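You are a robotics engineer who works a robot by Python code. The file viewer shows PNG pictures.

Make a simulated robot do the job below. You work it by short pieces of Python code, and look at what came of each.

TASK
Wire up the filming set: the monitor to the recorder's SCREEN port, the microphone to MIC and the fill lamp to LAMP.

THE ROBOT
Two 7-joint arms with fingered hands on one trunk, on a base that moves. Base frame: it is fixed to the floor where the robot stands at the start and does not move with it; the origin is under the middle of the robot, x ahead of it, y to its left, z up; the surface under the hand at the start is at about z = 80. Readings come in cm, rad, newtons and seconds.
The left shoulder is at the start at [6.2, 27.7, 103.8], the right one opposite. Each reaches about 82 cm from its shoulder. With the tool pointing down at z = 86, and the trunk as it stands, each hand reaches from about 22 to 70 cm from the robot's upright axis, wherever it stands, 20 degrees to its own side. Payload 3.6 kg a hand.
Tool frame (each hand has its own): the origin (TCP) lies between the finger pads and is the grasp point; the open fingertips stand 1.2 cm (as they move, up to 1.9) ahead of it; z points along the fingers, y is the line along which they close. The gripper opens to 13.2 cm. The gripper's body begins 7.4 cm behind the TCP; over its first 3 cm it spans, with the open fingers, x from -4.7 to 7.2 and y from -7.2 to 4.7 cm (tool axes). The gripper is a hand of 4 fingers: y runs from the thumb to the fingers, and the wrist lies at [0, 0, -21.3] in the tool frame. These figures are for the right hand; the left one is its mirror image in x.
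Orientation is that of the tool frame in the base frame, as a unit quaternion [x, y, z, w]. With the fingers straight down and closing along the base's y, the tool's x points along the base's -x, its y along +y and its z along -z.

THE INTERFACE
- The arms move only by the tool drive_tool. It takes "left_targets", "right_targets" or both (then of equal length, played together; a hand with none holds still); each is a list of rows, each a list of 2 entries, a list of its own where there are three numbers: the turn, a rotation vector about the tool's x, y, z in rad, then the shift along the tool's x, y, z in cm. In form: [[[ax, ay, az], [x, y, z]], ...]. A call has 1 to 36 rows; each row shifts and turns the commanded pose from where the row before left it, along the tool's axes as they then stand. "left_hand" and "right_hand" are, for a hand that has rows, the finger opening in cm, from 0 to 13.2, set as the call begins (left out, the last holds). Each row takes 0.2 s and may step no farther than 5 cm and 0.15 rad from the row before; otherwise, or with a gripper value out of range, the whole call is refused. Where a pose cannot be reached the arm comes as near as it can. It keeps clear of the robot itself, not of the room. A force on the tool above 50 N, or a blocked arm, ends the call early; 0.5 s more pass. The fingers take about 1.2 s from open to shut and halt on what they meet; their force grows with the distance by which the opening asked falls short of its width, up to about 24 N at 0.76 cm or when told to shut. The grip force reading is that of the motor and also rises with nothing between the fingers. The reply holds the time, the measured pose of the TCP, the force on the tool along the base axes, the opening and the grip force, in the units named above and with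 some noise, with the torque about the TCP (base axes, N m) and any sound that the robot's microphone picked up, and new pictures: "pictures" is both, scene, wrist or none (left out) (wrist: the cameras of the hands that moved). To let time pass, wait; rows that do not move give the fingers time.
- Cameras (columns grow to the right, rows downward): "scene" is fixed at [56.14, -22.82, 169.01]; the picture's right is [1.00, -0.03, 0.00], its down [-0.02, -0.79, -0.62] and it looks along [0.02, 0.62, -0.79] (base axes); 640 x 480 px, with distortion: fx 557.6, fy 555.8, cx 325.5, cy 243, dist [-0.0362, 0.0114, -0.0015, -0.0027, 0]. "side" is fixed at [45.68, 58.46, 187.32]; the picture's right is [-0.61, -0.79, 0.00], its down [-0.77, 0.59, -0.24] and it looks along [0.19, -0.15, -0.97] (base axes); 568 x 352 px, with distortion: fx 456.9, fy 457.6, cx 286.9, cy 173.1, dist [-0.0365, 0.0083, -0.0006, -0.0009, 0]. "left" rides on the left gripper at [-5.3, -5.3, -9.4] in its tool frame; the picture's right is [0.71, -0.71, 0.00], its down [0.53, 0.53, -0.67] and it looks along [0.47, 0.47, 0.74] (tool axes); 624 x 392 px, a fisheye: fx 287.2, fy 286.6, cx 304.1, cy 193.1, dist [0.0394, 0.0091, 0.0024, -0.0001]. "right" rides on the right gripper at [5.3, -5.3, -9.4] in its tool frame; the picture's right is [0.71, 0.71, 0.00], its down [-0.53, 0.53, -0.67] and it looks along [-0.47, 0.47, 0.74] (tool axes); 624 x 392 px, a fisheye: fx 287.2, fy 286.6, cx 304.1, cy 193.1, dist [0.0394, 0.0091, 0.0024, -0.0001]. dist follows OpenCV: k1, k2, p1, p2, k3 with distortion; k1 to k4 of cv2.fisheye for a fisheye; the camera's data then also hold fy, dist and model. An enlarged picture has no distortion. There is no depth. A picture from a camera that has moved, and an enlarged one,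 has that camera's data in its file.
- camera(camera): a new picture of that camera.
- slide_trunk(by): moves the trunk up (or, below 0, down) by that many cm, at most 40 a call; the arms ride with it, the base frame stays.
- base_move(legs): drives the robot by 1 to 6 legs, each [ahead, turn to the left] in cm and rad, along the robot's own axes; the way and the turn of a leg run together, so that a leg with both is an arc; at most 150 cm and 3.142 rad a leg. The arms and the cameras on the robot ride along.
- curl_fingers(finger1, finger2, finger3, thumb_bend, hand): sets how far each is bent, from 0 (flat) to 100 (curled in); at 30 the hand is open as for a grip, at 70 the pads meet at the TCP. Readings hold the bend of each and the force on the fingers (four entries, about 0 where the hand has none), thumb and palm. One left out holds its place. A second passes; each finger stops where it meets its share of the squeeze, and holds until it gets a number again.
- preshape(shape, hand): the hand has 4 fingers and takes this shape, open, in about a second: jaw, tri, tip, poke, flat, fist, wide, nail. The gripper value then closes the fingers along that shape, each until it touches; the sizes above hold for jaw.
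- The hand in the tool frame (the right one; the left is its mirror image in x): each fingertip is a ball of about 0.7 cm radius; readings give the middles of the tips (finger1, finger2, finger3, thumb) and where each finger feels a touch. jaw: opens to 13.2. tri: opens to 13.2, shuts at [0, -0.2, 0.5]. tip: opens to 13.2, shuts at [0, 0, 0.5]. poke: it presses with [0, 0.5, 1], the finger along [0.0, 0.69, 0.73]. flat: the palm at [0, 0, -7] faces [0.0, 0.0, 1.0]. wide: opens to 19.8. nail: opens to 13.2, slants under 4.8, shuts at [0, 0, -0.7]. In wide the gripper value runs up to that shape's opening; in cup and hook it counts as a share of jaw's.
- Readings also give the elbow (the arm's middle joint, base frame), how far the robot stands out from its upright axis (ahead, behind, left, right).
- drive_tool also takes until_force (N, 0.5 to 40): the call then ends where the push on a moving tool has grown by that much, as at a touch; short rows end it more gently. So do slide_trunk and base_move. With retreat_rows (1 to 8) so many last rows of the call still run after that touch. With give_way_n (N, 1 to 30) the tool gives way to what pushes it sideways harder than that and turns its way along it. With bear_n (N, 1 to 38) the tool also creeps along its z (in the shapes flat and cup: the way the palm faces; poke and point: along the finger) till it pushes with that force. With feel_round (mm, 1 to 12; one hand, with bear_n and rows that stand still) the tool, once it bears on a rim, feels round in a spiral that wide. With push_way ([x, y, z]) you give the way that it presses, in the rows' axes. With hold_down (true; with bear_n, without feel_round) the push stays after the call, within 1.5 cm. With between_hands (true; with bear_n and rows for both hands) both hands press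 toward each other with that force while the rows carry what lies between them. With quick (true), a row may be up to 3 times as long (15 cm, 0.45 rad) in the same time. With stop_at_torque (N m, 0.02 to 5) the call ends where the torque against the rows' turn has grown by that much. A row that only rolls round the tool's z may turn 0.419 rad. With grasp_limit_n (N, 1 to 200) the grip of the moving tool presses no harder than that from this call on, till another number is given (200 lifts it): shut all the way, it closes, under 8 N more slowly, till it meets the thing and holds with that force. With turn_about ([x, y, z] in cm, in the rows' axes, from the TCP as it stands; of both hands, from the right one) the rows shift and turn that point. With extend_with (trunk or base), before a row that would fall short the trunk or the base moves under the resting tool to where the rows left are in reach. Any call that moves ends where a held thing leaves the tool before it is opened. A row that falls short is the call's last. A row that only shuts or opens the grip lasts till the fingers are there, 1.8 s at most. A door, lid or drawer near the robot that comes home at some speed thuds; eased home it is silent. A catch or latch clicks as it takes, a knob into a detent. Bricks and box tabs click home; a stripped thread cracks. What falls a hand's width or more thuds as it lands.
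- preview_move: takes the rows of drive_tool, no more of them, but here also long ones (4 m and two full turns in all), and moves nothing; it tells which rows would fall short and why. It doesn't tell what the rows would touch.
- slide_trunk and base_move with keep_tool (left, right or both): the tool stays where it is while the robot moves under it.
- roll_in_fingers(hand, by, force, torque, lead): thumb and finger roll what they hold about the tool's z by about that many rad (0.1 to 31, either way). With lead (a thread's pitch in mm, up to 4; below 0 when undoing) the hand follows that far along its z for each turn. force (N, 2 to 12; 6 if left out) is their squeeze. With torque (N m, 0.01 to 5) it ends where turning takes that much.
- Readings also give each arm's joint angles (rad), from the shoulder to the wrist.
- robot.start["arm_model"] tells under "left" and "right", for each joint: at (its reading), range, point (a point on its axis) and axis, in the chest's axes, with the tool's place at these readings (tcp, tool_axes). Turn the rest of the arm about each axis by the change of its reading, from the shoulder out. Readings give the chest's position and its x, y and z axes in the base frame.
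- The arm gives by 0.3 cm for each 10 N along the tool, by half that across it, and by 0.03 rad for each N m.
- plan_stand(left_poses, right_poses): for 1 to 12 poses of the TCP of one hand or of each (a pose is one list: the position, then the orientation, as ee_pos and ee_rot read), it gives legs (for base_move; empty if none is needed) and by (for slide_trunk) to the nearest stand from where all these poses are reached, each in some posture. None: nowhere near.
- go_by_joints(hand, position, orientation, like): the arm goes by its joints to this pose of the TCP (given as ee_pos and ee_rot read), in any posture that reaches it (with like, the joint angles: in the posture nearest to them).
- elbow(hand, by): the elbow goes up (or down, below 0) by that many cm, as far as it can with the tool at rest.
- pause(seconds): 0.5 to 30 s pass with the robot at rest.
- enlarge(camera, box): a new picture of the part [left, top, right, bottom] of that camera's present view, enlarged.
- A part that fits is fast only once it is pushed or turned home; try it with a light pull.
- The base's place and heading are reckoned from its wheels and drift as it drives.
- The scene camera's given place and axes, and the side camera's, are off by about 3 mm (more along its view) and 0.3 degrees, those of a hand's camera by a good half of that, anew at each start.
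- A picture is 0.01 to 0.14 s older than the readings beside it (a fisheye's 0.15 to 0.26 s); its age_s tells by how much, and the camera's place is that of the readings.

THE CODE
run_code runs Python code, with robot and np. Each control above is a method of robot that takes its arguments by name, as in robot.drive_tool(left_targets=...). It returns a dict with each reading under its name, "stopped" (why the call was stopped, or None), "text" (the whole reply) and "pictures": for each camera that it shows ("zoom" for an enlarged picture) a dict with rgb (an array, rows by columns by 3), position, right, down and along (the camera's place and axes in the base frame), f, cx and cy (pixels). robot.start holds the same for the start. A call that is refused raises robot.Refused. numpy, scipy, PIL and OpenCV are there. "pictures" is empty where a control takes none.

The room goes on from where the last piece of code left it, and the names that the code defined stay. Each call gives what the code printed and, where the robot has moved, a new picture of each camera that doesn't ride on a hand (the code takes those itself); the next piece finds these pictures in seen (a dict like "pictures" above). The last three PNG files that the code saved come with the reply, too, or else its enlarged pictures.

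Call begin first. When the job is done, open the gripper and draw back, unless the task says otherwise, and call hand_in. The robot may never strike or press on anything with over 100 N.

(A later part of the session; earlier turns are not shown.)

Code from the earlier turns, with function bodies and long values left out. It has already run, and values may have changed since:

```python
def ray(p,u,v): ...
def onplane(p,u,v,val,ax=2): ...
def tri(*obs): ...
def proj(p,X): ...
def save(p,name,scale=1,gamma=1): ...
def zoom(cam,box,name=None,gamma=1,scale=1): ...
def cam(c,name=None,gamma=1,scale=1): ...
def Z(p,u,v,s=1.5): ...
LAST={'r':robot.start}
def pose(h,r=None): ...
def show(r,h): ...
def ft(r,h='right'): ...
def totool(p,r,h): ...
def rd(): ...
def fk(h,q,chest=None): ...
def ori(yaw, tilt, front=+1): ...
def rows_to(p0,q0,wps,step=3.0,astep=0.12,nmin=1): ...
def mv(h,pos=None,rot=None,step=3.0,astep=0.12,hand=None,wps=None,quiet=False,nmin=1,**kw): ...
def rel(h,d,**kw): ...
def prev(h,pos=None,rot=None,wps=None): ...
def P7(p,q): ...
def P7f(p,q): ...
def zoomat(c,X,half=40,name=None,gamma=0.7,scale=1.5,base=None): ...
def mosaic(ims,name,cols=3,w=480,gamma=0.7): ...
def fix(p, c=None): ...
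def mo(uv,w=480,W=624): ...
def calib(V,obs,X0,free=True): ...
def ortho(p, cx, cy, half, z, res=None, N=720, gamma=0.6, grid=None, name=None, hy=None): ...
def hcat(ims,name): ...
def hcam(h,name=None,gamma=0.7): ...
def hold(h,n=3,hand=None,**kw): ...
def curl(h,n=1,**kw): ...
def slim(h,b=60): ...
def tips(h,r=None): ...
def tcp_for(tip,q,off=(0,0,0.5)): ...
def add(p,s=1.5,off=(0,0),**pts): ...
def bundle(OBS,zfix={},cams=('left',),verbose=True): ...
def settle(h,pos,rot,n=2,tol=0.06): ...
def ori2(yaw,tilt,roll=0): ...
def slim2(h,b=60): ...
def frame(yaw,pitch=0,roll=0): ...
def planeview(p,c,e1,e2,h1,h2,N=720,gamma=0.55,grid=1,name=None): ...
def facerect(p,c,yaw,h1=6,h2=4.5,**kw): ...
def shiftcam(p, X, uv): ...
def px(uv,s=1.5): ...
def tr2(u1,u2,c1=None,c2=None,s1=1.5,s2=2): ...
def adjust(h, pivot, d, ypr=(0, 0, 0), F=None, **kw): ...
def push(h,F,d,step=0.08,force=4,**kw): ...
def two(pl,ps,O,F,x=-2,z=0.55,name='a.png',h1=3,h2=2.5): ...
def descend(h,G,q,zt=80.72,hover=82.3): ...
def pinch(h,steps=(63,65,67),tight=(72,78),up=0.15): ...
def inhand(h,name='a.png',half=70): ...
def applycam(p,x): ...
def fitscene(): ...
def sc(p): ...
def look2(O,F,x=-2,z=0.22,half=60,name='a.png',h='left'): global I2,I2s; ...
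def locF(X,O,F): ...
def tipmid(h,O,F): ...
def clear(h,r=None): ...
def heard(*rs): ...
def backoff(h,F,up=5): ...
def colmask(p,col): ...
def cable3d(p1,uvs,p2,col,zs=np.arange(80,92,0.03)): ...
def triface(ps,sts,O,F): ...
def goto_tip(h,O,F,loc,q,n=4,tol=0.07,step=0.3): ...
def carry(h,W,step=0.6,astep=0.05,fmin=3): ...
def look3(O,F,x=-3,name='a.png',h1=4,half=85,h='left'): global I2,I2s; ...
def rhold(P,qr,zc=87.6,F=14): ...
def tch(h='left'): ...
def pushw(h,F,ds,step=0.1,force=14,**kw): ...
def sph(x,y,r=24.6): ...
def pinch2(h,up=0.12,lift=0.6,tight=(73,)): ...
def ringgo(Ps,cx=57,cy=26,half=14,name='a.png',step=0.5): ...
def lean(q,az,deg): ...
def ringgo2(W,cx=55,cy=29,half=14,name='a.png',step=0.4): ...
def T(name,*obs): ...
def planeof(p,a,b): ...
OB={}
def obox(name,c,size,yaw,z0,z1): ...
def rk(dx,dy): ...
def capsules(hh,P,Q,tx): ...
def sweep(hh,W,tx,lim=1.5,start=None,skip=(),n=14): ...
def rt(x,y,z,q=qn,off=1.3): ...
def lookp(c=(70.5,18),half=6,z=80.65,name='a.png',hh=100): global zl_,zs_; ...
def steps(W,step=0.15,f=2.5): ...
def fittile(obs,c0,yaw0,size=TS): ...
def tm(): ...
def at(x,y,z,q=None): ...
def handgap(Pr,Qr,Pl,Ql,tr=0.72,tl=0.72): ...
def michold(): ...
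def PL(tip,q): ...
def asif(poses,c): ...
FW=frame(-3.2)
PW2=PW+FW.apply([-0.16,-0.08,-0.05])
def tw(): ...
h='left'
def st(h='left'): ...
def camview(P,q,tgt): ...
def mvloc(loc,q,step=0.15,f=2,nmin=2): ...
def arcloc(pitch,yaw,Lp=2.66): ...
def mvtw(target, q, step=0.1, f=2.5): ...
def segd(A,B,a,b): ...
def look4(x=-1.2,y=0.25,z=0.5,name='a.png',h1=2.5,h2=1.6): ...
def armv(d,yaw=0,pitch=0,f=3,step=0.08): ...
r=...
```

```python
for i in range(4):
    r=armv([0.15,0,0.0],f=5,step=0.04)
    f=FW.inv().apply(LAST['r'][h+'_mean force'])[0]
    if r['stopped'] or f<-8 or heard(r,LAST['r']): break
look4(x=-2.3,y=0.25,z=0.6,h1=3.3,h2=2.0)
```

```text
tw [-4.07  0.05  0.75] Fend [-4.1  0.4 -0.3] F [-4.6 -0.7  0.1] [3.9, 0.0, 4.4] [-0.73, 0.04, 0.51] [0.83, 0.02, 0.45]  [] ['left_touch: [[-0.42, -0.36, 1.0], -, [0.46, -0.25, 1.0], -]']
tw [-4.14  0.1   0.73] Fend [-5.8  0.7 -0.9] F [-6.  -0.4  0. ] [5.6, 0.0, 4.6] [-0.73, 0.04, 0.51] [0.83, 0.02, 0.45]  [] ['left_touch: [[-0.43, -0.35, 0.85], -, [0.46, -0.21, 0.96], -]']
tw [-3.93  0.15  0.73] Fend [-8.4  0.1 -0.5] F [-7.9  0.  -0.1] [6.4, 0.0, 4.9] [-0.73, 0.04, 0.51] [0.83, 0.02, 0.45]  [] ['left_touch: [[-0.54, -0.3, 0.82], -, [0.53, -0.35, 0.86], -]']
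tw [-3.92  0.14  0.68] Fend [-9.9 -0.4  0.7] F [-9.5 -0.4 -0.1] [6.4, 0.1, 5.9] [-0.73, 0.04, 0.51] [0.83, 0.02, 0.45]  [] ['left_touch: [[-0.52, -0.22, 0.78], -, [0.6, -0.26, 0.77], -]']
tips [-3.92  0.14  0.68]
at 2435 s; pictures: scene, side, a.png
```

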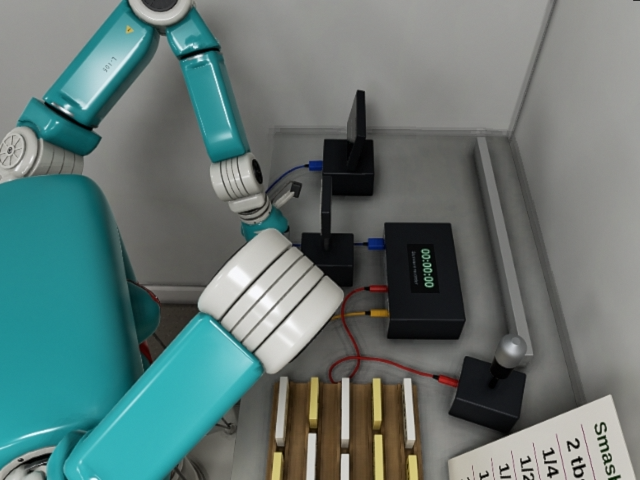

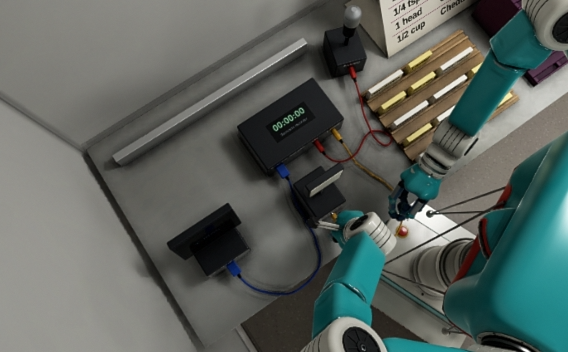

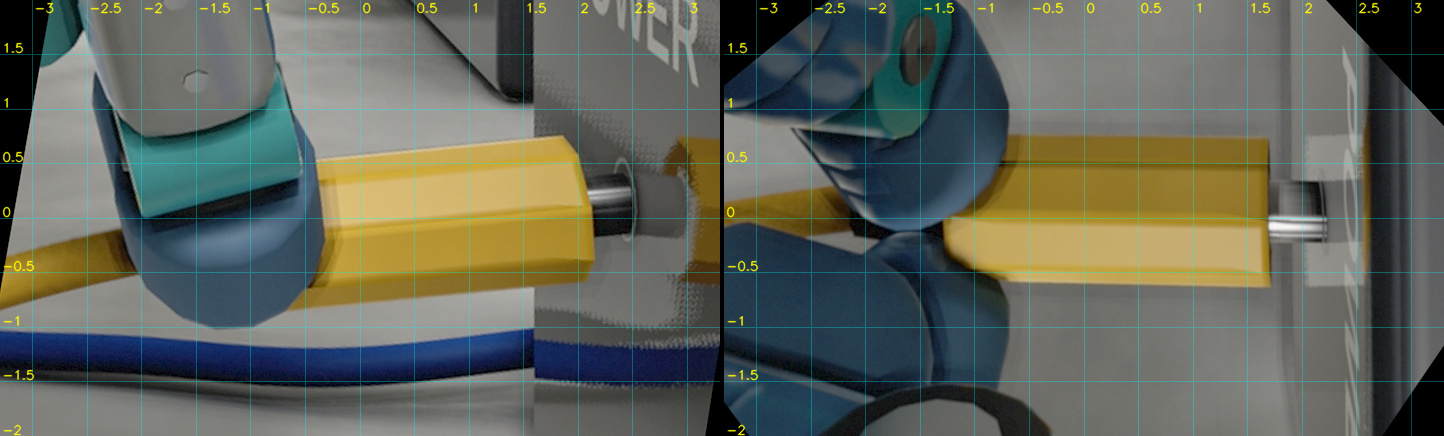

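```python
r=armv([-0.3,0,0.0],f=12,step=0.06)
for b in (70,68,65.5):
    r=curl(h,1,finger1=b,finger3=b);print(b,r[h+'_finger forces'][:3],heard(r))
r=armv([-0.3,0,0.0],f=3,step=0.1)
look4(x=-2.3,y=0.25,z=0.6,h1=3.3,h2=2.0)
```

```text
tw [-3.94 -0.02  0.74] Fend [-4.9  0.5  0. ] F [-4.9  0.3 -0.1] [5.4, 0.0, 3.9] [-0.73, 0.04, 0.51] [0.83, 0.02, 0.45]  [] ['left_touch: [[-0.48, -0.3, 0.97], -, [0.49, -0.24, 0.87], -]']
70 [2.7, 0.1, 3.7] []
68 [1.4, 0.0, 1.8] []
65.5 [0.0, 0.1, 0.0] []
tw [-4.02  0.11  0.73] Fend [-0.1 -0.6 -0.2] F [ 0.2 -0.   0. ] [0.0, 0.1, 0.0] [-1.5, 0.04, 0.47] [1.5, 0.01, 0.51]  [] []
tips [-4.02  0.11  0.73]
at 2442 s; pictures: scene, side, a.png
```

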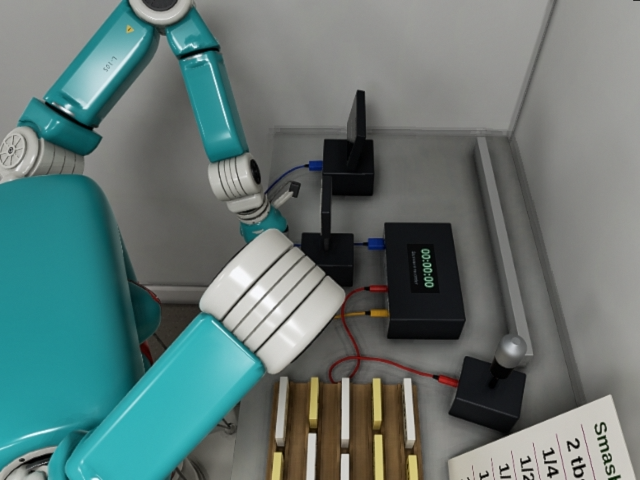

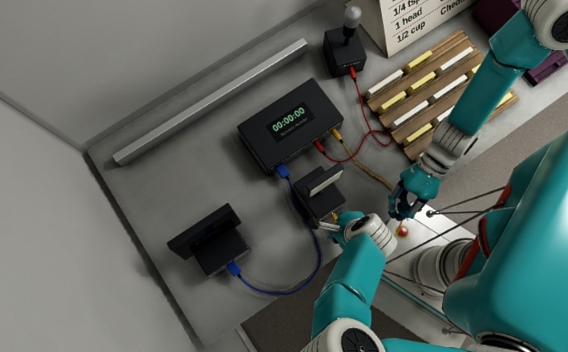

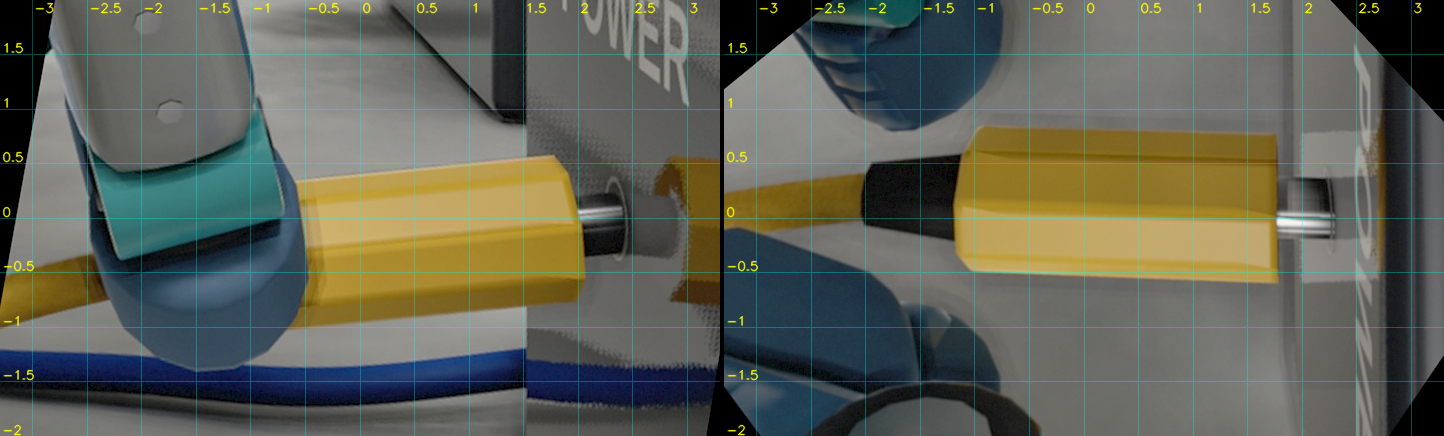

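```python
r=armv([-0.15,-0.03,-0.65],f=2.5,step=0.1)
for b in (68,69,70,71,72):
    r=curl(h,1,finger1=b,finger3=b);print(b,r[h+'_fingertips'][0],r[h+'_fingertips'][2],r[h+'_finger forces'][:3],r[h+'_contact_force'],tch(h))
r=armv([0.1,0.08,0.4],f=4,step=0.08)
look4(x=-2.3,y=0.25,z=0.6,h1=3.3,h2=2.0)
```

```text
tw [-4.3   0.28  0.04] Fend [ 0.3  1.6 -0.1] F [-0.1 -0.2 -0.1] [0.1, 0.1, 0.0] [-1.5, 0.04, 0.47] [1.5, 0.01, 0.51]  [] []
68 [-1.02, -0.09, 0.55] [1.02, 0.02, 0.5] [0.1, 0.0, 0.1] [0.6, 0.0, 0.1] []
69 [-0.89, 0.01, 0.55] [0.87, -0.06, 0.6] [1.7, 0.0, 1.9] [-0.9, -0.2, 1.1] ['left_touch: [[-0.32, -0.13, 0.62], -, [0.3, -0.1, 0.49], -]']
70 [-0.84, 0.01, 0.64] [0.87, -0.06, 0.6] [3.0, 0.0, 3.4] [-0.7, -1.2, 0.4] ['left_touch: [[-0.29, -0.14, 0.59], -, [0.36, -0.11, 0.6], -]']
71 [-0.84, 0.01, 0.64] [0.87, -0.06, 0.6] [3.5, 0.1, 3.7] [0.2, 0.2, -0.3] ['left_touch: [[-0.28, -0.05, 0.56], -, [0.4, -0.08, 0.49], -]']
72 [-0.84, 0.01, 0.64] [0.87, -0.06, 0.6] [3.6, 0.1, 3.9] [0.4, 0.8, 0.4] ['left_touch: [[-0.3, -0.16, 0.56], -, [0.37, -0.09, 0.56], -]']
tw [-4.01  0.21  0.41] Fend [-3.2  0.  -0.2] F [-2.8 -0.1 -0.4] [3.6, 0.0, 4.1] [-0.84, 0.01, 0.64] [0.87, -0.06, 0.6]  [] ['left_touch: [[-0.22, 0.0, 0.62], -, [0.4, -0.12, 0.6], -]']
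tips [-4.01  0.21  0.41]
at 2452 s; pictures: scene, side, a.png
```

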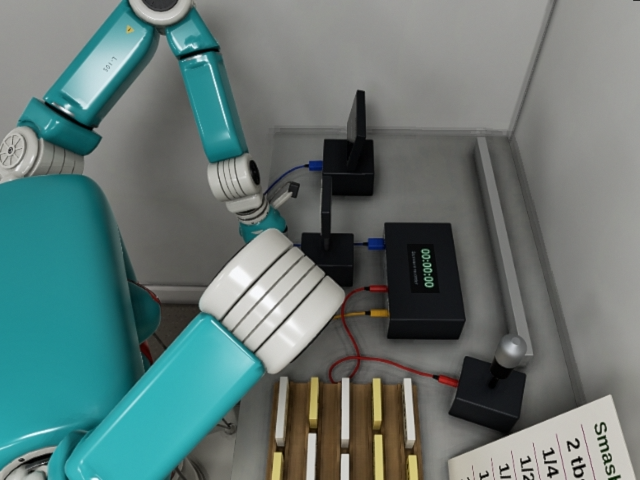

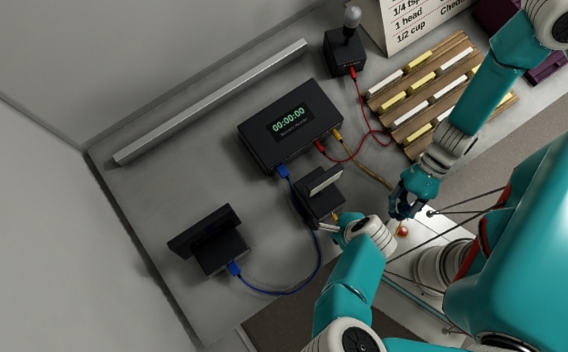

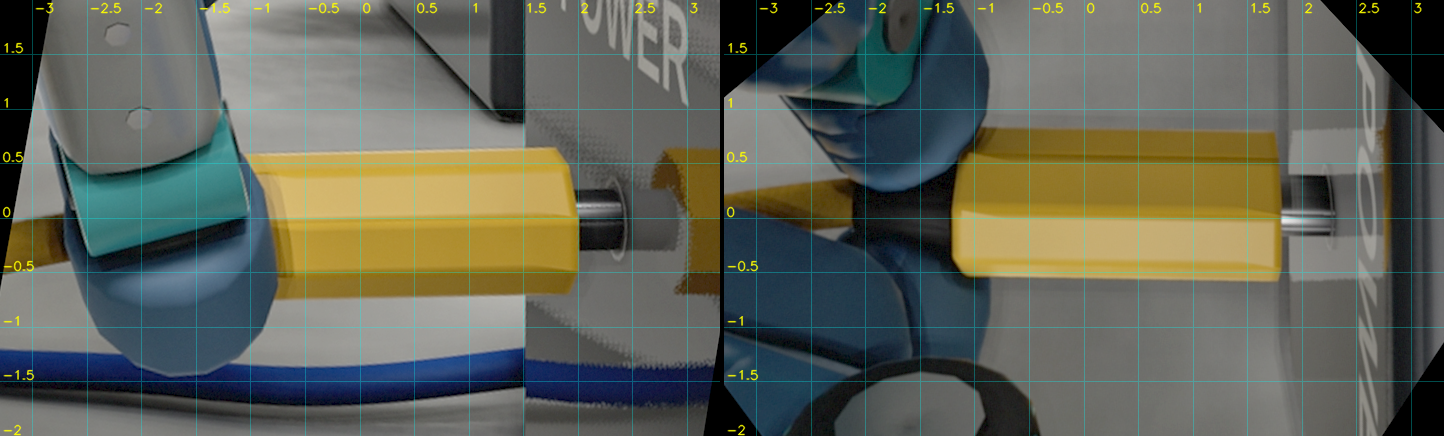

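```python
r=armv([1.0,-0.03,0.05],f=11,step=0.1)
look4(x=-2.0,y=0.25,z=0.6,h1=3.3,h2=2.0)
```

```text
tw [-3.67  0.21  0.33] Fend [-12.6   0.3  -0.7] F [-12.    0.2  -0.1] [7.4, 0.1, 7.0] [-0.84, 0.01, 0.64] [0.86, 0.01, 0.55]  [] ['left_touch: [[-0.42, -0.31, 0.61], -, [0.55, -0.23, 0.62], -]']
tips [-3.67  0.21  0.33]
at 2455 s; pictures: scene, side, a.png
```

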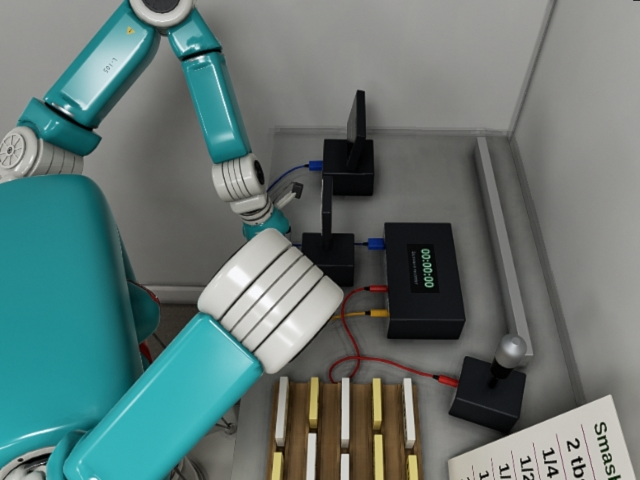

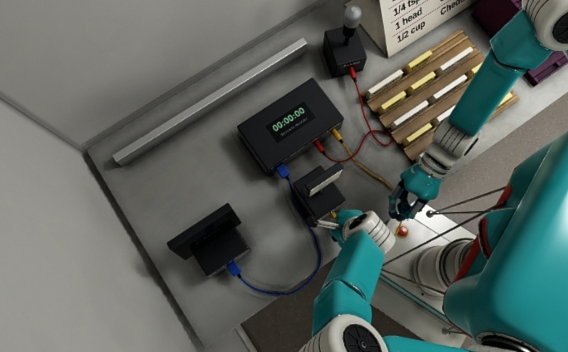

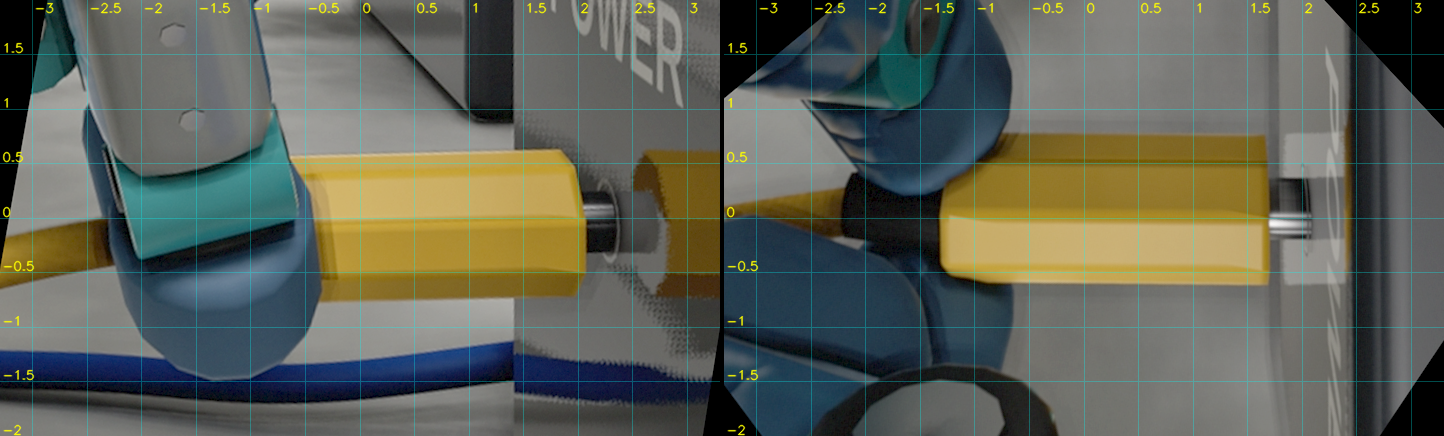

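```python
r=armv([-0.55,0,0.0],f=20,step=0.1)
for k in ('lampbase','lamphead','lampstem'):
    c_,hs_,Ro_=OB[k];OB[k]=(c_+np.array([0.22,0,0]),hs_,Ro_)
print(OB['lampstem'][:2])
Pl,Ql=pose('left')
qh=ori2(80,33);tipH=np.array([59.6,38.5,87.6])
Wr=[(np.array([51,22,99.]),ori2(-40,-25,22)),(np.array([57,17,103.]),ori2(10,15,10)),(np.array([60,27,98.]),ori2(60,30)),(tcp_for(tipH+[0,-2.5,4],qh),qh),(tcp_for(tipH,qh),qh)]
sweep('right',Wr,0.72,lim=3);prev('right',wps=Wr)
print([handgap(*w,Pl,Ql,0.72,1.0) for w in Wr])
```

```text
tw [-3.63  0.07  0.56] Fend [-0.2 -0.6 -0.3] F [-0.1 -0.6  0. ] [2.7, 0.0, 3.3] [-0.84, 0.01, 0.64] [0.86, 0.01, 0.55]  [] ['left_touch: [[-0.35, -0.09, 0.64], -, [0.39, -0.12, 0.63], -]']
(array([57.32, 41.  , 90.  ]), array([0.6, 0.6, 4. ]))
sweep ['w3:tipL-lamphead 0.26', 'w4:body-lamphead -0.47', 'w4:tipL-lampstem 1.04', 'w4:tipL-lampbase 0.02']
every row is in reach
right fingertips at the last pose, as now bent (base frame): [[60.2, 38.3, 87.4], [59.2, 37.4, 90.1], [59.1, 38.3, 87.7], [58.6, 34.1, 89.8]]
[(np.float64(13.62), 'f2', 'wrist'), (np.float64(18.94), 'proxL', 'wrist'), (np.float64(13.46), 'proxL', 'body'), (np.float64(6.73), 'proxL', 'body'), (np.float64(5.49), 'proxL', 'th')]
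at 2457 s; pictures: scene, side
```

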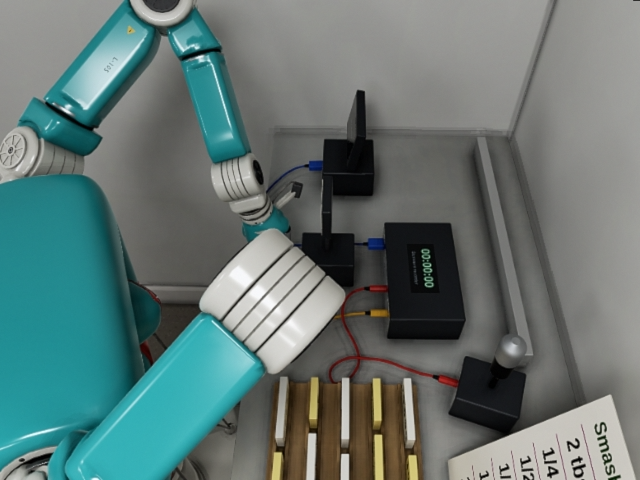

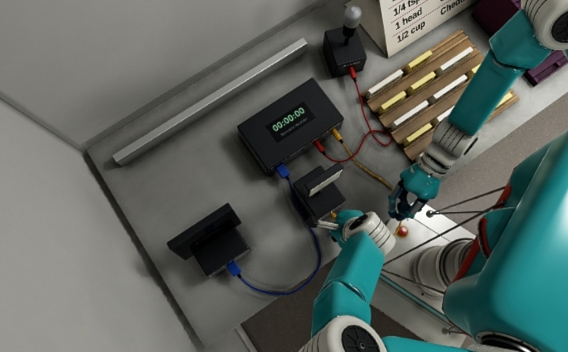

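```python
print(OB['recorder'][:2])
for tipH,ypr in [((60.6,39.0,87.6),(80,40,15)),((60.6,39.0,87.6),(90,30,20)),((60.8,39.5,87.6),(90,25,25)),((60.5,38.6,87.6),(85,45,5)),((60.8,40,87.6),(110,30,10))]:
    tipH=np.array(tipH);qh=ori2(*ypr);zz=qh.apply([0,0,1])
    Wr=[(np.array([51,22,99.]),ori2(-40,-25,22)),(np.array([58,17,103.]),ori2(10,15,10)),(np.array([62,27,98.]),ori2(60,30,10)),(tcp_for(tipH+[1.5,-2.5,4],qh),qh),(tcp_for(tipH+[0,0,2],qh),qh),(tcp_for(tipH,qh),qh)]
    print(tipH,ypr,np.round(zz,2));sweep('right',Wr,0.72,lim=3);prev('right',wps=Wr)
```

```text
(array([73.85, 36.25, 83.35]), array([ 6.2 , 11.1 ,  3.35]))
[60.6 39.  87.6] (80, 40, 15) [-0.08  0.67 -0.74]
sweep ['w3:midL-lamphead 1.33', 'w4:proxL-lamphead -0.88', 'w4:tipL-lampstem 1.13', 'w4:tipR-lampbase 1.79', 'w5:tipR-lampbase -0.21', 'w5:proxL-lamphead -0.88', 'w5:tipL-lampstem 1.13']
every row is in reach
right fingertips at the last pose, as now bent (base frame): [[61.1, 38.8, 87.3], [60.8, 37.5, 89.9], [60.1, 38.8, 87.8], [60.0, 34.3, 89.2]]
[60.6 39.  87.6] (90, 30, 20) [-0.3   0.5  -0.81]
sweep ['w3:tipL-lamphead 1.69', 'w4:proxL-lamphead -0.55', 'w4:tipR-lampbase 1.72', 'w4:tipL-lampstem 1.37', 'w5:tipR-lampbase -0.28', 'w5:proxL-lamphead -0.55', 'w5:tipL-lampstem 1.37', 'w5:proxR-recorder 2.97']
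every row is in reach
right fingertips at the last pose, as now bent (base frame): [[61.1, 38.9, 87.2], [61.3, 38.1, 90.0], [60.2, 38.8, 87.8], [61.2, 34.7, 89.9]]
[60.8 39.5 87.6] (90, 25, 25) [-0.38  0.42 -0.82]
sweep ['w3:tipL-lamphead 1.93', 'w4:proxL-lamphead 0.04', 'w4:tipL-lampstem 1.15', 'w4:tipR-lampbase 1.65', 'w5:tipR-lampbase -0.35', 'w5:proxL-lamphead 0.04', 'w5:tipL-lampstem 1.15', 'w5:proxR-recorder 2.54']
every row is in reach
right fingertips at the last pose, as now bent (base frame): [[61.3, 39.4, 87.1], [61.7, 38.8, 90.0], [60.4, 39.3, 87.8], [61.8, 35.4, 90.1]]
[60.5 38.6 87.6] (85, 45, 5) [ 0.    0.71 -0.7 ]
sweep ['w3:tipL-lamphead 1.43', 'w4:proxL-lamphead -0.16', 'w4:tipL-lampstem 1.50', 'w4:tipR-lampbase 1.94', 'w5:tipR-lampbase -0.06', 'w5:proxL-lamphead -0.16', 'w5:tipL-lampstem 1.50']
every row is in reach
right fingertips at the last pose, as now bent (base frame): [[61.1, 38.5, 87.4], [60.4, 37.0, 89.8], [60.0, 38.4, 87.7], [60.0, 33.7, 88.9]]
[60.8 40.  87.6] (110, 30, 10) [-0.31  0.42 -0.85]
sweep ['w3:tipL-lamphead 1.83', 'w4:proxL-lamphead -0.25', 'w4:tipL-lampstem 1.17', 'w4:tipR-lampbase 1.87', 'w5:tipR-lampbase -0.13', 'w5:proxL-lamphead -0.25', 'w5:tipL-lampstem 1.17']
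every row is in reach
right fingertips at the last pose, as now bent (base frame): [[61.3, 40.2, 87.3], [61.3, 39.3, 90.1], [60.4, 39.7, 87.8], [62.4, 36.1, 90.0]]
at 2457 s; pictures: scene, side
```

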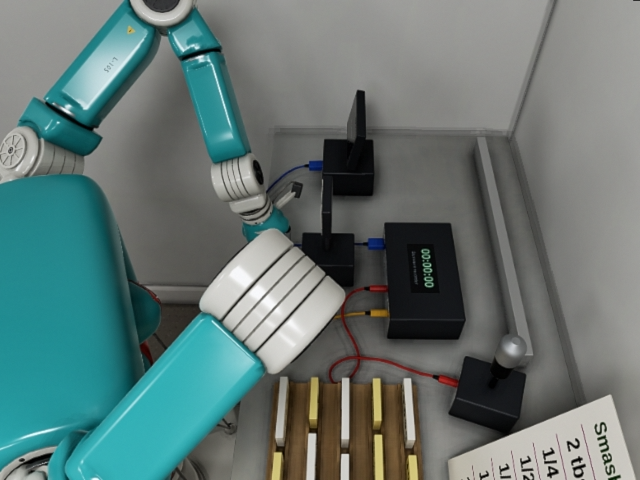

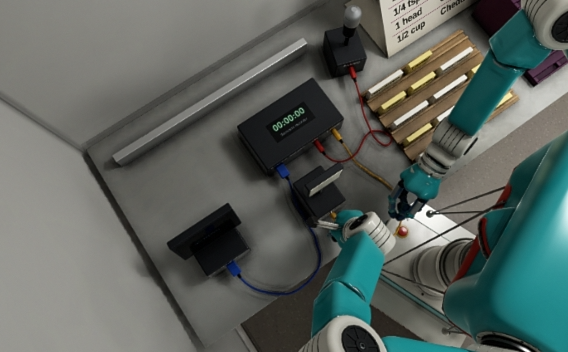

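```python
for tipH,ypr,pre in [((60.3,38.3,87.6),(88,55,5),(0.5,-3,2)),((60.6,38.4,87.6),(100,52,0),(1,-3,2)),((61.0,40,87.6),(0,-40,10),(3,-1,3)),((63.2,40.6,85),(0,-20,10),(1.5,-1,5)),((63.2,40.6,85),(10,-25,15),(1.5,-1,5))]:
    tipH=np.array(tipH);qh=ori2(*ypr);zz=qh.apply([0,0,1])
    mid=ori2(60,35,5) if ypr[0]>50 else ori2(0,-20,15)
    Wr=[(np.array([51,22,99.]),ori2(-40,-25,22)),(np.array([58,19,102.]),ori2(0,0,15)),(np.array([63,28,96.]),mid),(tcp_for(tipH+pre,qh),qh),(tcp_for(tipH+[0,0,0.8],qh),qh),(tcp_for(tipH,qh),qh)]
    print(tipH,ypr,np.round(zz,2));sweep('right',Wr,0.72,lim=2.5);prev('right',wps=Wr)
```

```text
[60.3 38.3 87.6] (88, 55, 5) [-0.02  0.82 -0.57]
sweep ['w3:tipR-lampbase 2.33', 'w4:tipR-lampbase 0.74', 'w4:th-lamphead 1.67', 'w4:tipL-lampstem 1.68', 'w5:tipR-lampbase -0.06', 'w5:tipL-lampstem 1.68', 'w5:th-lamphead 1.67']
every row is in reach
right fingertips at the last pose, as now bent (base frame): [[60.9, 38.3, 87.4], [60.2, 36.3, 89.6], [59.8, 38.1, 87.7], [60.0, 33.3, 88.0]]
[60.6 38.4 87.6] (100, 52, 0) [-0.14  0.78 -0.62]
sweep ['w3:tipR-lampbase 2.30', 'w4:tipL-lampbase 0.82', 'w4:th-lamphead 1.85', 'w4:tipL-lampstem 1.94', 'w4:f2-rplug 2.44', 'w5:tipL-lampbase 0.02', 'w5:tipL-lampstem 1.94', 'w5:th-lamphead 1.85', 'w5:f2-rplug 1.81']
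every row is in reach
right fingertips at the last pose, as now bent (base frame): [[61.2, 38.5, 87.5], [60.7, 36.6, 89.7], [60.1, 38.1, 87.7], [61.3, 33.5, 88.3]]
[61.  40.  87.6] (0, -40, 10) [-0.64  0.13 -0.75]
sweep ['w4:tipR-lampbase 0.67', 'w4:f2-lamphead 1.07', 'w4:f2-lampstem 1.74', 'w5:tipR-lampbase -0.13', 'w5:f2-lampstem 1.74', 'w5:f2-lamphead 1.07', 'w5:cam-recorder 2.18']
right hand would fall short: row 14, 15 (row 14: the arm is stretched; short by 0.5 cm and 0.017 rad; no clear posture reaches the last pose from here; it does with the base 10.0 cm ahead and 0.0 to the left; it does with the tool turned by [0.279, -0.314, -0.297] rad about the base axes; with extend_with the robot looks for a place from which the rows are in reach)
right fingertips at the last pose, as now bent (base frame): [[60.7, 39.1, 87.3], [63.0, 39.6, 89.2], [60.9, 40.2, 87.7], [61.7, 39.0, 92.3]]
[63.2 40.6 85. ] (0, -20, 10) [-0.34  0.16 -0.93]
sweep ['w4:tipL-lampbase 0.02', 'w4:f2-lamphead 2.06', 'w4:f2-lampstem 1.80', 'w4:th-recorder 1.01', 'w5:tipL-lampbase 0.02', 'w5:f2-lamphead 2.26', 'w5:f2-lampstem 1.80', 'w5:th-recorder 0.37']
right hand would fall short: row 15 (row 15: the arm is stretched; short by 2.1 cm and 0.017 rad; no clear posture reaches the last pose from here; it does with the base 10.0 cm ahead and 0.0 to the left; it does with the tool turned by [0.175, -0.175, -0.087] rad about the base axes; with extend_with the robot looks for a place from which the rows are in reach)
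right fingertips at the last pose, as now bent (base frame): [[63.0, 39.7, 84.7], [64.5, 40.1, 87.2], [63.1, 40.8, 85.2], [62.2, 39.6, 89.7]]
[63.2 40.6 85. ] (10, -25, 15) [-0.46  0.16 -0.88]
sweep ['w4:tipL-lampbase -0.13', 'w4:th-recorder 0.58', 'w5:tipL-lampbase -0.13', 'w5:th-recorder -0.03']
right hand would fall short: row 15 (row 15: the arm is stretched; short by 3.3 cm and 0.052 rad; no clear posture reaches the last pose from here; it does with the base 10.0 cm ahead and 0.0 to the left; it does with the tool turned by [0.087, -0.506, -0.14] rad about the base axes; with extend_with the robot looks for a place from which the rows are in reach)
right fingertips at the last pose, as now bent (base frame): [[63.1, 39.8, 84.6], [64.8, 40.2, 87.0], [63.1, 40.8, 85.2], [62.9, 39.2, 89.7]]
at 2457 s; pictures: scene, side
```

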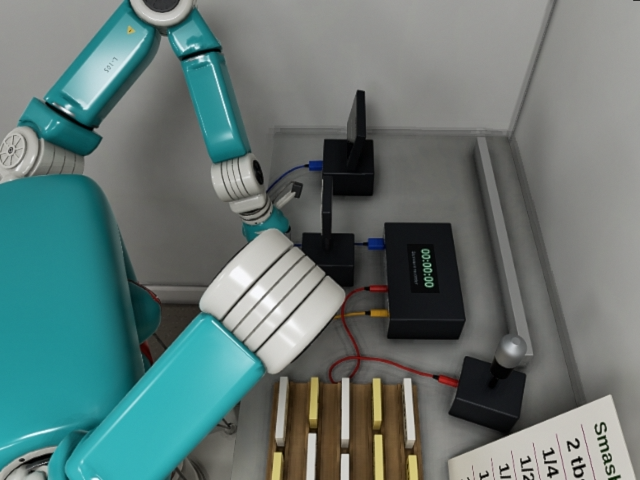

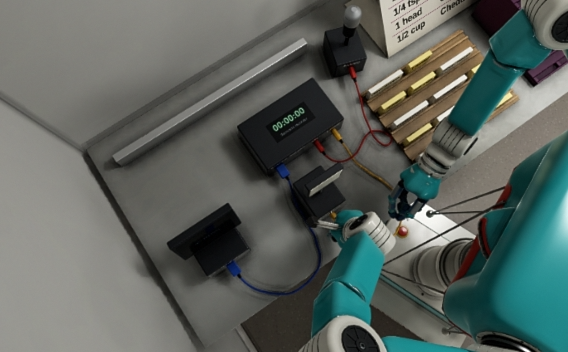

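```python
qh=ori2(88,55,4);tipH=np.array([60.3,38.4,87.6])
Wr=[(np.array([51,22,99.]),ori2(-40,-25,22)),(np.array([58,19,102.]),ori2(0,0,15)),(np.array([62,28,96.]),ori2(60,35,5)),(tcp_for(tipH+[0.5,-3.5,2.2],qh),qh)]
for w in Wr:
    r=mv('right',*w,step=1.2,astep=0.06,until_force=5)
    if r['stopped'] or r['right_elbow'][2]<112: print('HALT');break
st();print(tw());clear('right')
```

```text
t=2463.5 right pos [50.86 22.04 98.86] z [-0.107  0.538 -0.836] y [-0.792  0.463  0.399] F [-0.3, 0.6, 0.1] w 3.59 g 0.1 elb [54.19, -14.71, 131.26] stop None
t=2467.2 right pos [ 57.99  18.89 101.9 ] z [ 0.002  0.255 -0.967] y [-1.    -0.004 -0.003] F [0.4, 0.5, -0.2] w 3.58 g 0.0 elb [55.06, -14.7, 129.95] stop None
t=2472.2 right pos [61.97 27.98 96.14] z [ 0.225  0.53  -0.817] y [-0.458 -0.683 -0.569] F [-0.5, -0.2, 0.3] w 3.58 g 0.1 elb [58.14, -9.25, 126.31] stop None
t=2476.3 right pos [60.72 34.5  90.04] z [-0.013  0.819 -0.574] y [-0.07  -0.574 -0.816] F [-0.3, 0.8, -0.6] w 3.56 g 0.1 elb [62.18, -8.72, 116.19] stop None
[48.29 41.34 84.59] [-0.84, 0.01, 0.64] [0.86, 0.01, 0.55] [3.0, 0.0, 3.2] [-0.8, -0.47, -0.22] ['left_touch: [[-0.36, -0.08, 0.56], -, [0.37, -0.07, 0.61], -]']
[-3.653  0.085  0.563]
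   clear ['hand-lamp head:4.2']
at 2477 s; pictures: scene, side
```

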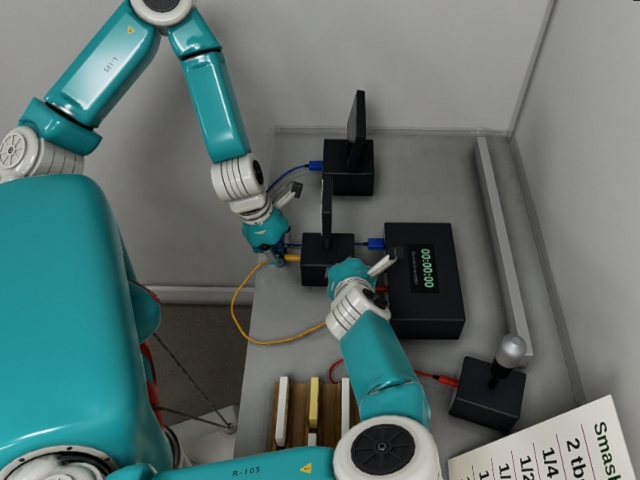

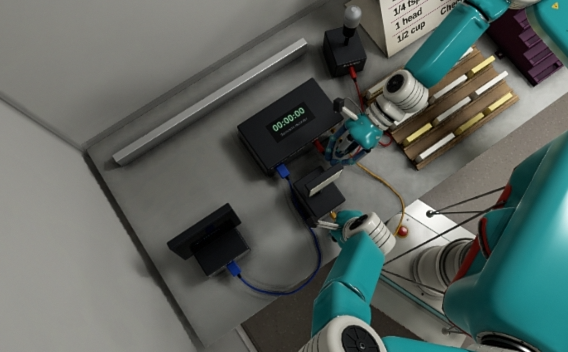

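```python
r=mv('right',tcp_for(tipH+[0,0,0.9],qh),qh,step=0.5,until_force=3)
if not r['stopped']:
    r=mv('right',tcp_for(tipH+[0,0,-0.4],qh),qh,step=0.12,until_force=3);print(tips('right')[[0,2]],tch('right'))
z=zoomat('side',np.array([59.5,39,87]),40,'a.png')
z=zoomat('right',np.array([59.5,38.5,87]),90,'b.png')
```

```text
t=2478.9 right pos [60.29 38.02 88.89] z [-0.009  0.819 -0.574] y [-0.079 -0.573 -0.816] F [0.7, 0.4, 0.4] w 3.54 g 0.0 elb [62.12, -4.89, 114.18] stop None
t=2481.3 right pos [60.44 38.1  88.16] z [-0.009  0.825 -0.565] y [-0.077 -0.564 -0.822] F [-0.1, 1.7, 2.1] w 3.54 g 0.1 elb [62.45, -5.76, 112.45] stop stopped in row 10 (right hand): the force on the tool changed by as much as was asked; the commanded pose now lies on the row's line, as far along as the tool got
[[61.043 38.532 87.807]
 [60.116 38.406 87.957]] []
at 2481 s; pictures: scene, side, a.png, b.png
```

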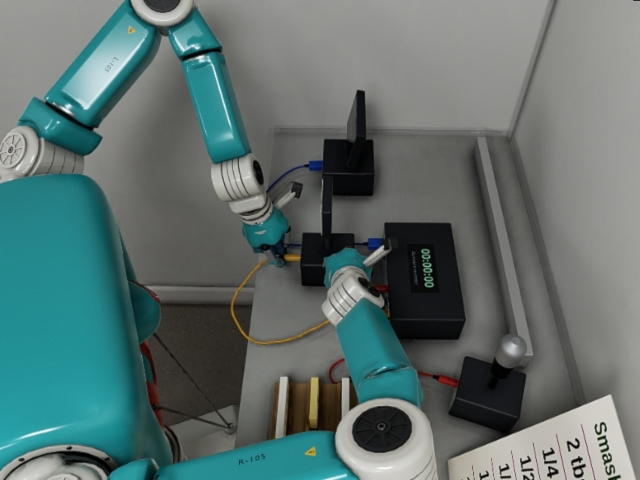

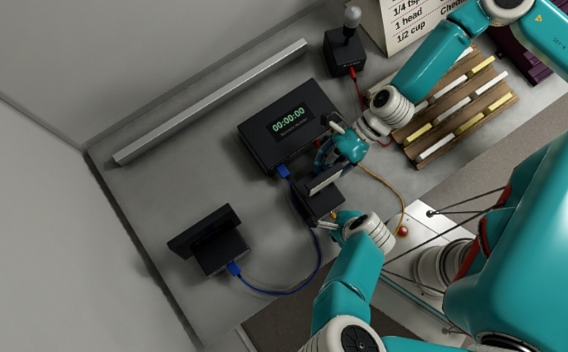

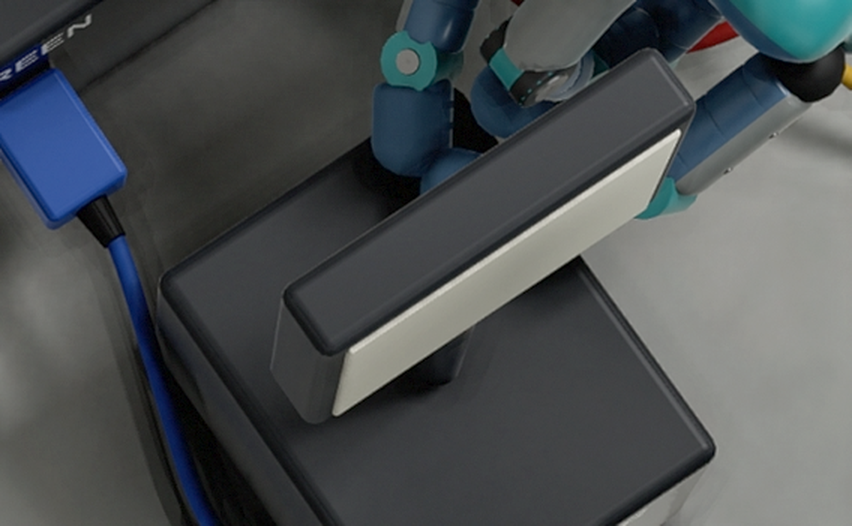

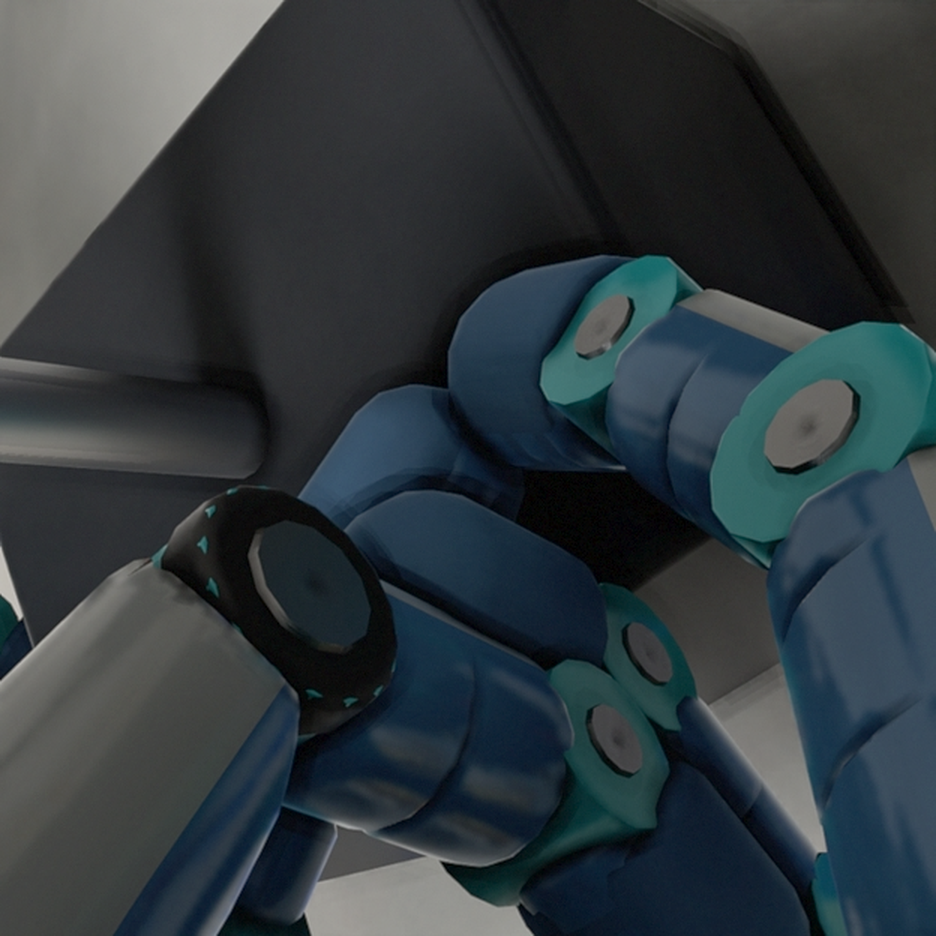

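```python
dn=list(map(float,pose('right')[1].inv().apply([0,0,-1])))
r=hold('right',8,bear_n=14,push_way=dn,hold_down=True);print(r['text'][:400]);r=rd();show(r,'right');print(r['right_mean force'],r['right_finger forces'],r['right_fingertips'])
st();look3(PW2,FW,x=-1.8,h1=3.3,half=75)
```

```text
t: 2483.4
left_ee_pos: [48.33, 41.36, 84.49]
left_ee_rot: [-0.681, 0.72, -0.098, 0.087]
left_contact_force: [0.5, -1.1, -0.2]
left_mean force: [0.17, 0.13, -0.13]
left_ft_torque: [0.02, -0.01, -0.01]
left_grip_width: 3.53
left_grasp_force: 2.5
left_shape: fingers
left_bend: [69.0, 87.0, 68.0, 100.0]
left_finger forces: [2.7, 0.0, 2.9, 0.1, 0.0, 0.0]
left_fingertips: [[-0.84, 0.01, 0.64], [0.0, -0.
t=2483.9 right pos [60.5  38.03 88.04] z [-0.005  0.83  -0.558] y [-0.071 -0.556 -0.828] F [0.9, -0.4, 14.0] w 3.45 g 8.2 elb [62.44, -5.76, 111.92] stop None
[0.63, 0.94, 12.61] [15.9, 0.0, 0.0, 0.0, 0.0, 0.1] [[0.6, -0.01, 0.58], [0.0, -0.42, -2.17], [-0.38, 0.03, 0.44], [0.03, 2.42, -3.84]]
[48.33 41.35 84.49] [-0.84, 0.01, 0.64] [0.86, 0.01, 0.55] [2.6, 0.0, 3.0] [0.15, 0.49, -0.27] ['left_touch: [[-0.28, -0.08, 0.55], -, [0.44, -0.09, 0.61], -]']
tips [-3.615  0.098  0.463]
at 2484 s; pictures: scene, side, a.png
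```

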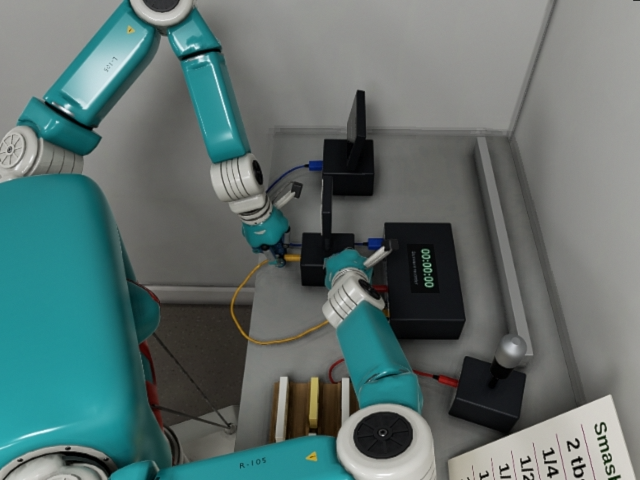

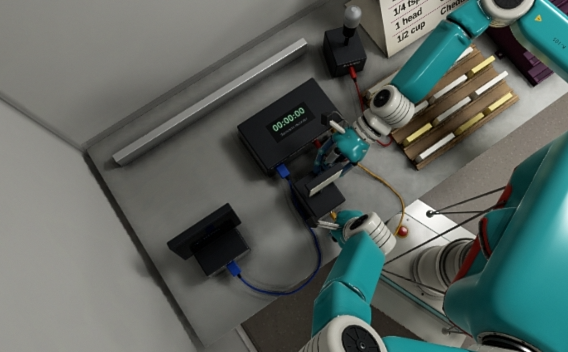

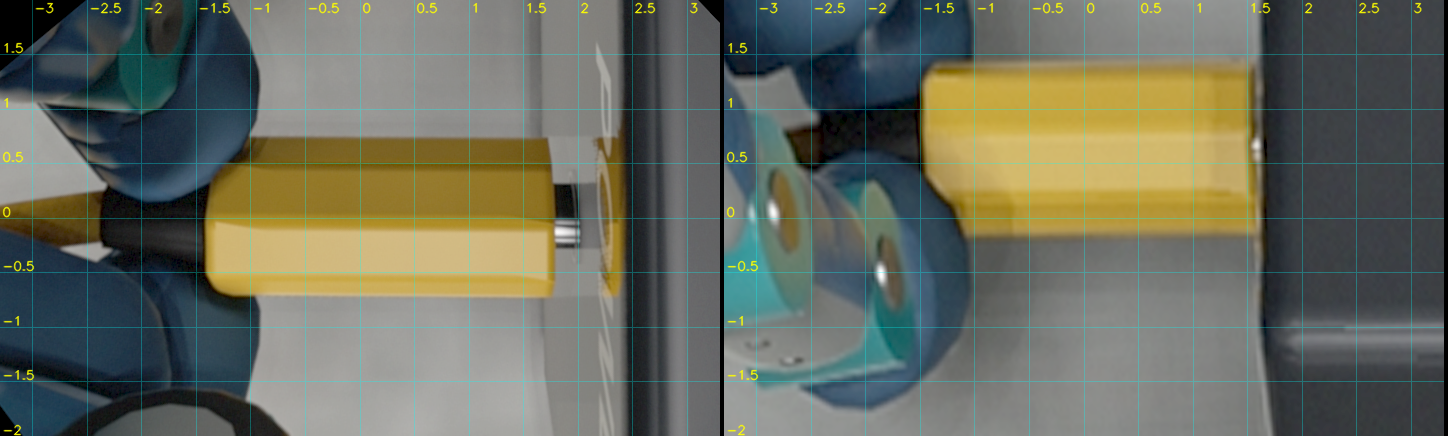

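```python
r=armv([1.15,0,0.0],f=18,step=0.1)
print(LAST['r']['right_mean force'])
look3(PW2,FW,x=-1.8,h1=3.3,half=75)
```

```text
tw [-3.28  0.16  0.42] Fend [-11.7   0.3   0.2] F [-12.9  -0.1   0.5] [7.4, 0.0, 6.9] [-0.81, -0.03, 0.56] [0.86, 0.01, 0.55]  ['heard: snap'] ['left_touch: [[-0.6, -0.34, 0.74], -, [0.45, -0.28, 0.63], -]']
[3.47, -0.01, 14.57]
tips [-3.284  0.161  0.415]
at 2488 s; pictures: scene, side, a.png
```

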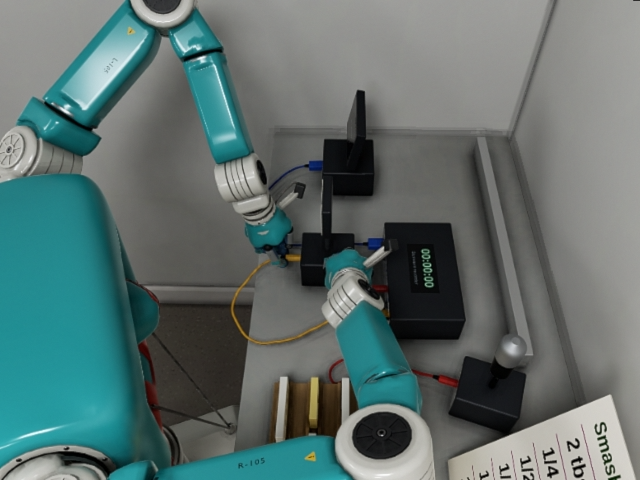

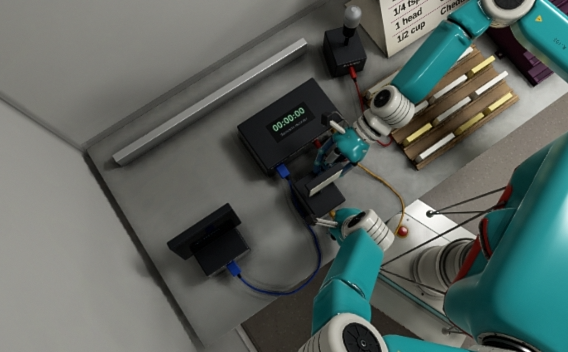

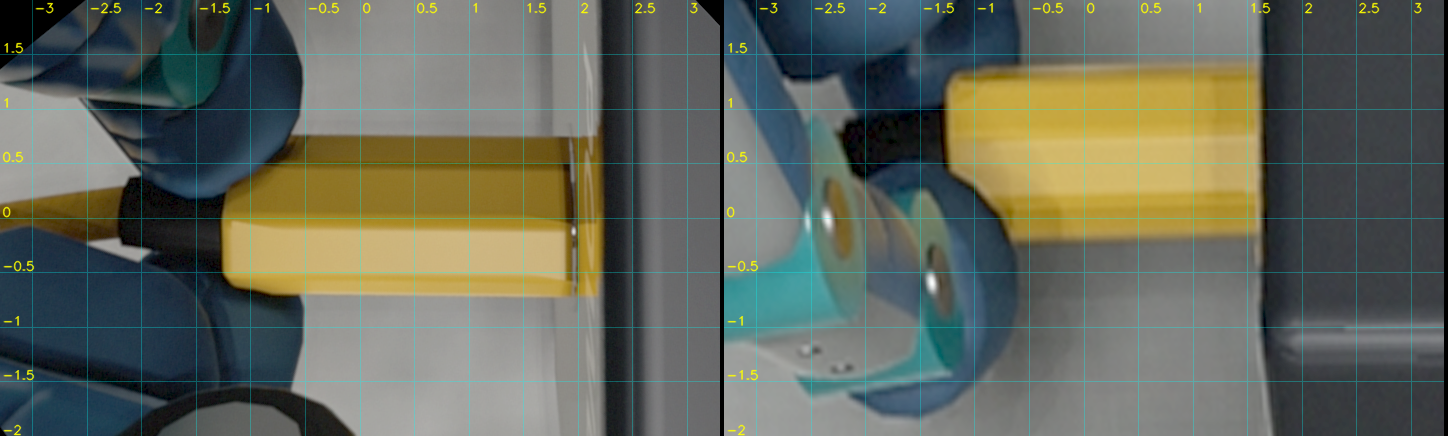

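```python
r=armv([0.25,0,0.0],f=5,step=0.06)
look3(PW2,FW,x=-1.8,h1=3.3,half=75,name='b.png')
r=armv([-0.6,0,0.0],f=25,step=0.1)
for b in (70,68,65.5,63):
    r=curl(h,1,finger1=b,finger3=b);print(b,r[h+'_finger forces'][:3],r[h+'_contact_force'],heard(r))
look3(PW2,FW,x=-1.8,h1=3.3,half=75)
```

```text
tw [-3.23  0.13  0.47] Fend [-17.    0.2   1.3] F [-16.8  -0.    1. ] [9.1, 0.0, 7.5] [-0.81, -0.03, 0.56] [0.86, 0.01, 0.55]  [] ['left_touch: [[-0.81, -0.37, 0.69], -, [0.63, -0.3, 0.68], -]']
tips [-3.233  0.125  0.465]
tw [-3.29  0.15  0.44] Fend [-8.3  0.2  2.1] F [-8.  -0.2  1.7] [4.9, 0.0, 4.7] [-0.81, -0.03, 0.56] [0.86, 0.01, 0.55]  [] ['left_touch: [[-0.62, -0.21, 0.64], -, [0.64, -0.3, 0.73], -]']
70 [4.4, 0.0, 4.9] [-7.3, -1.2, 1.2] []
68 [1.5, 0.0, 3.8] [-3.9, -1.1, -0.4] []
65.5 [0.0, 0.0, 0.1] [-0.2, 0.6, 0.6] []
63 [0.0, 0.0, 0.1] [0.3, -0.5, -0.3] []
tips [-2.946  0.215  0.449]
at 2497 s; pictures: scene, side, b.png, a.png
```

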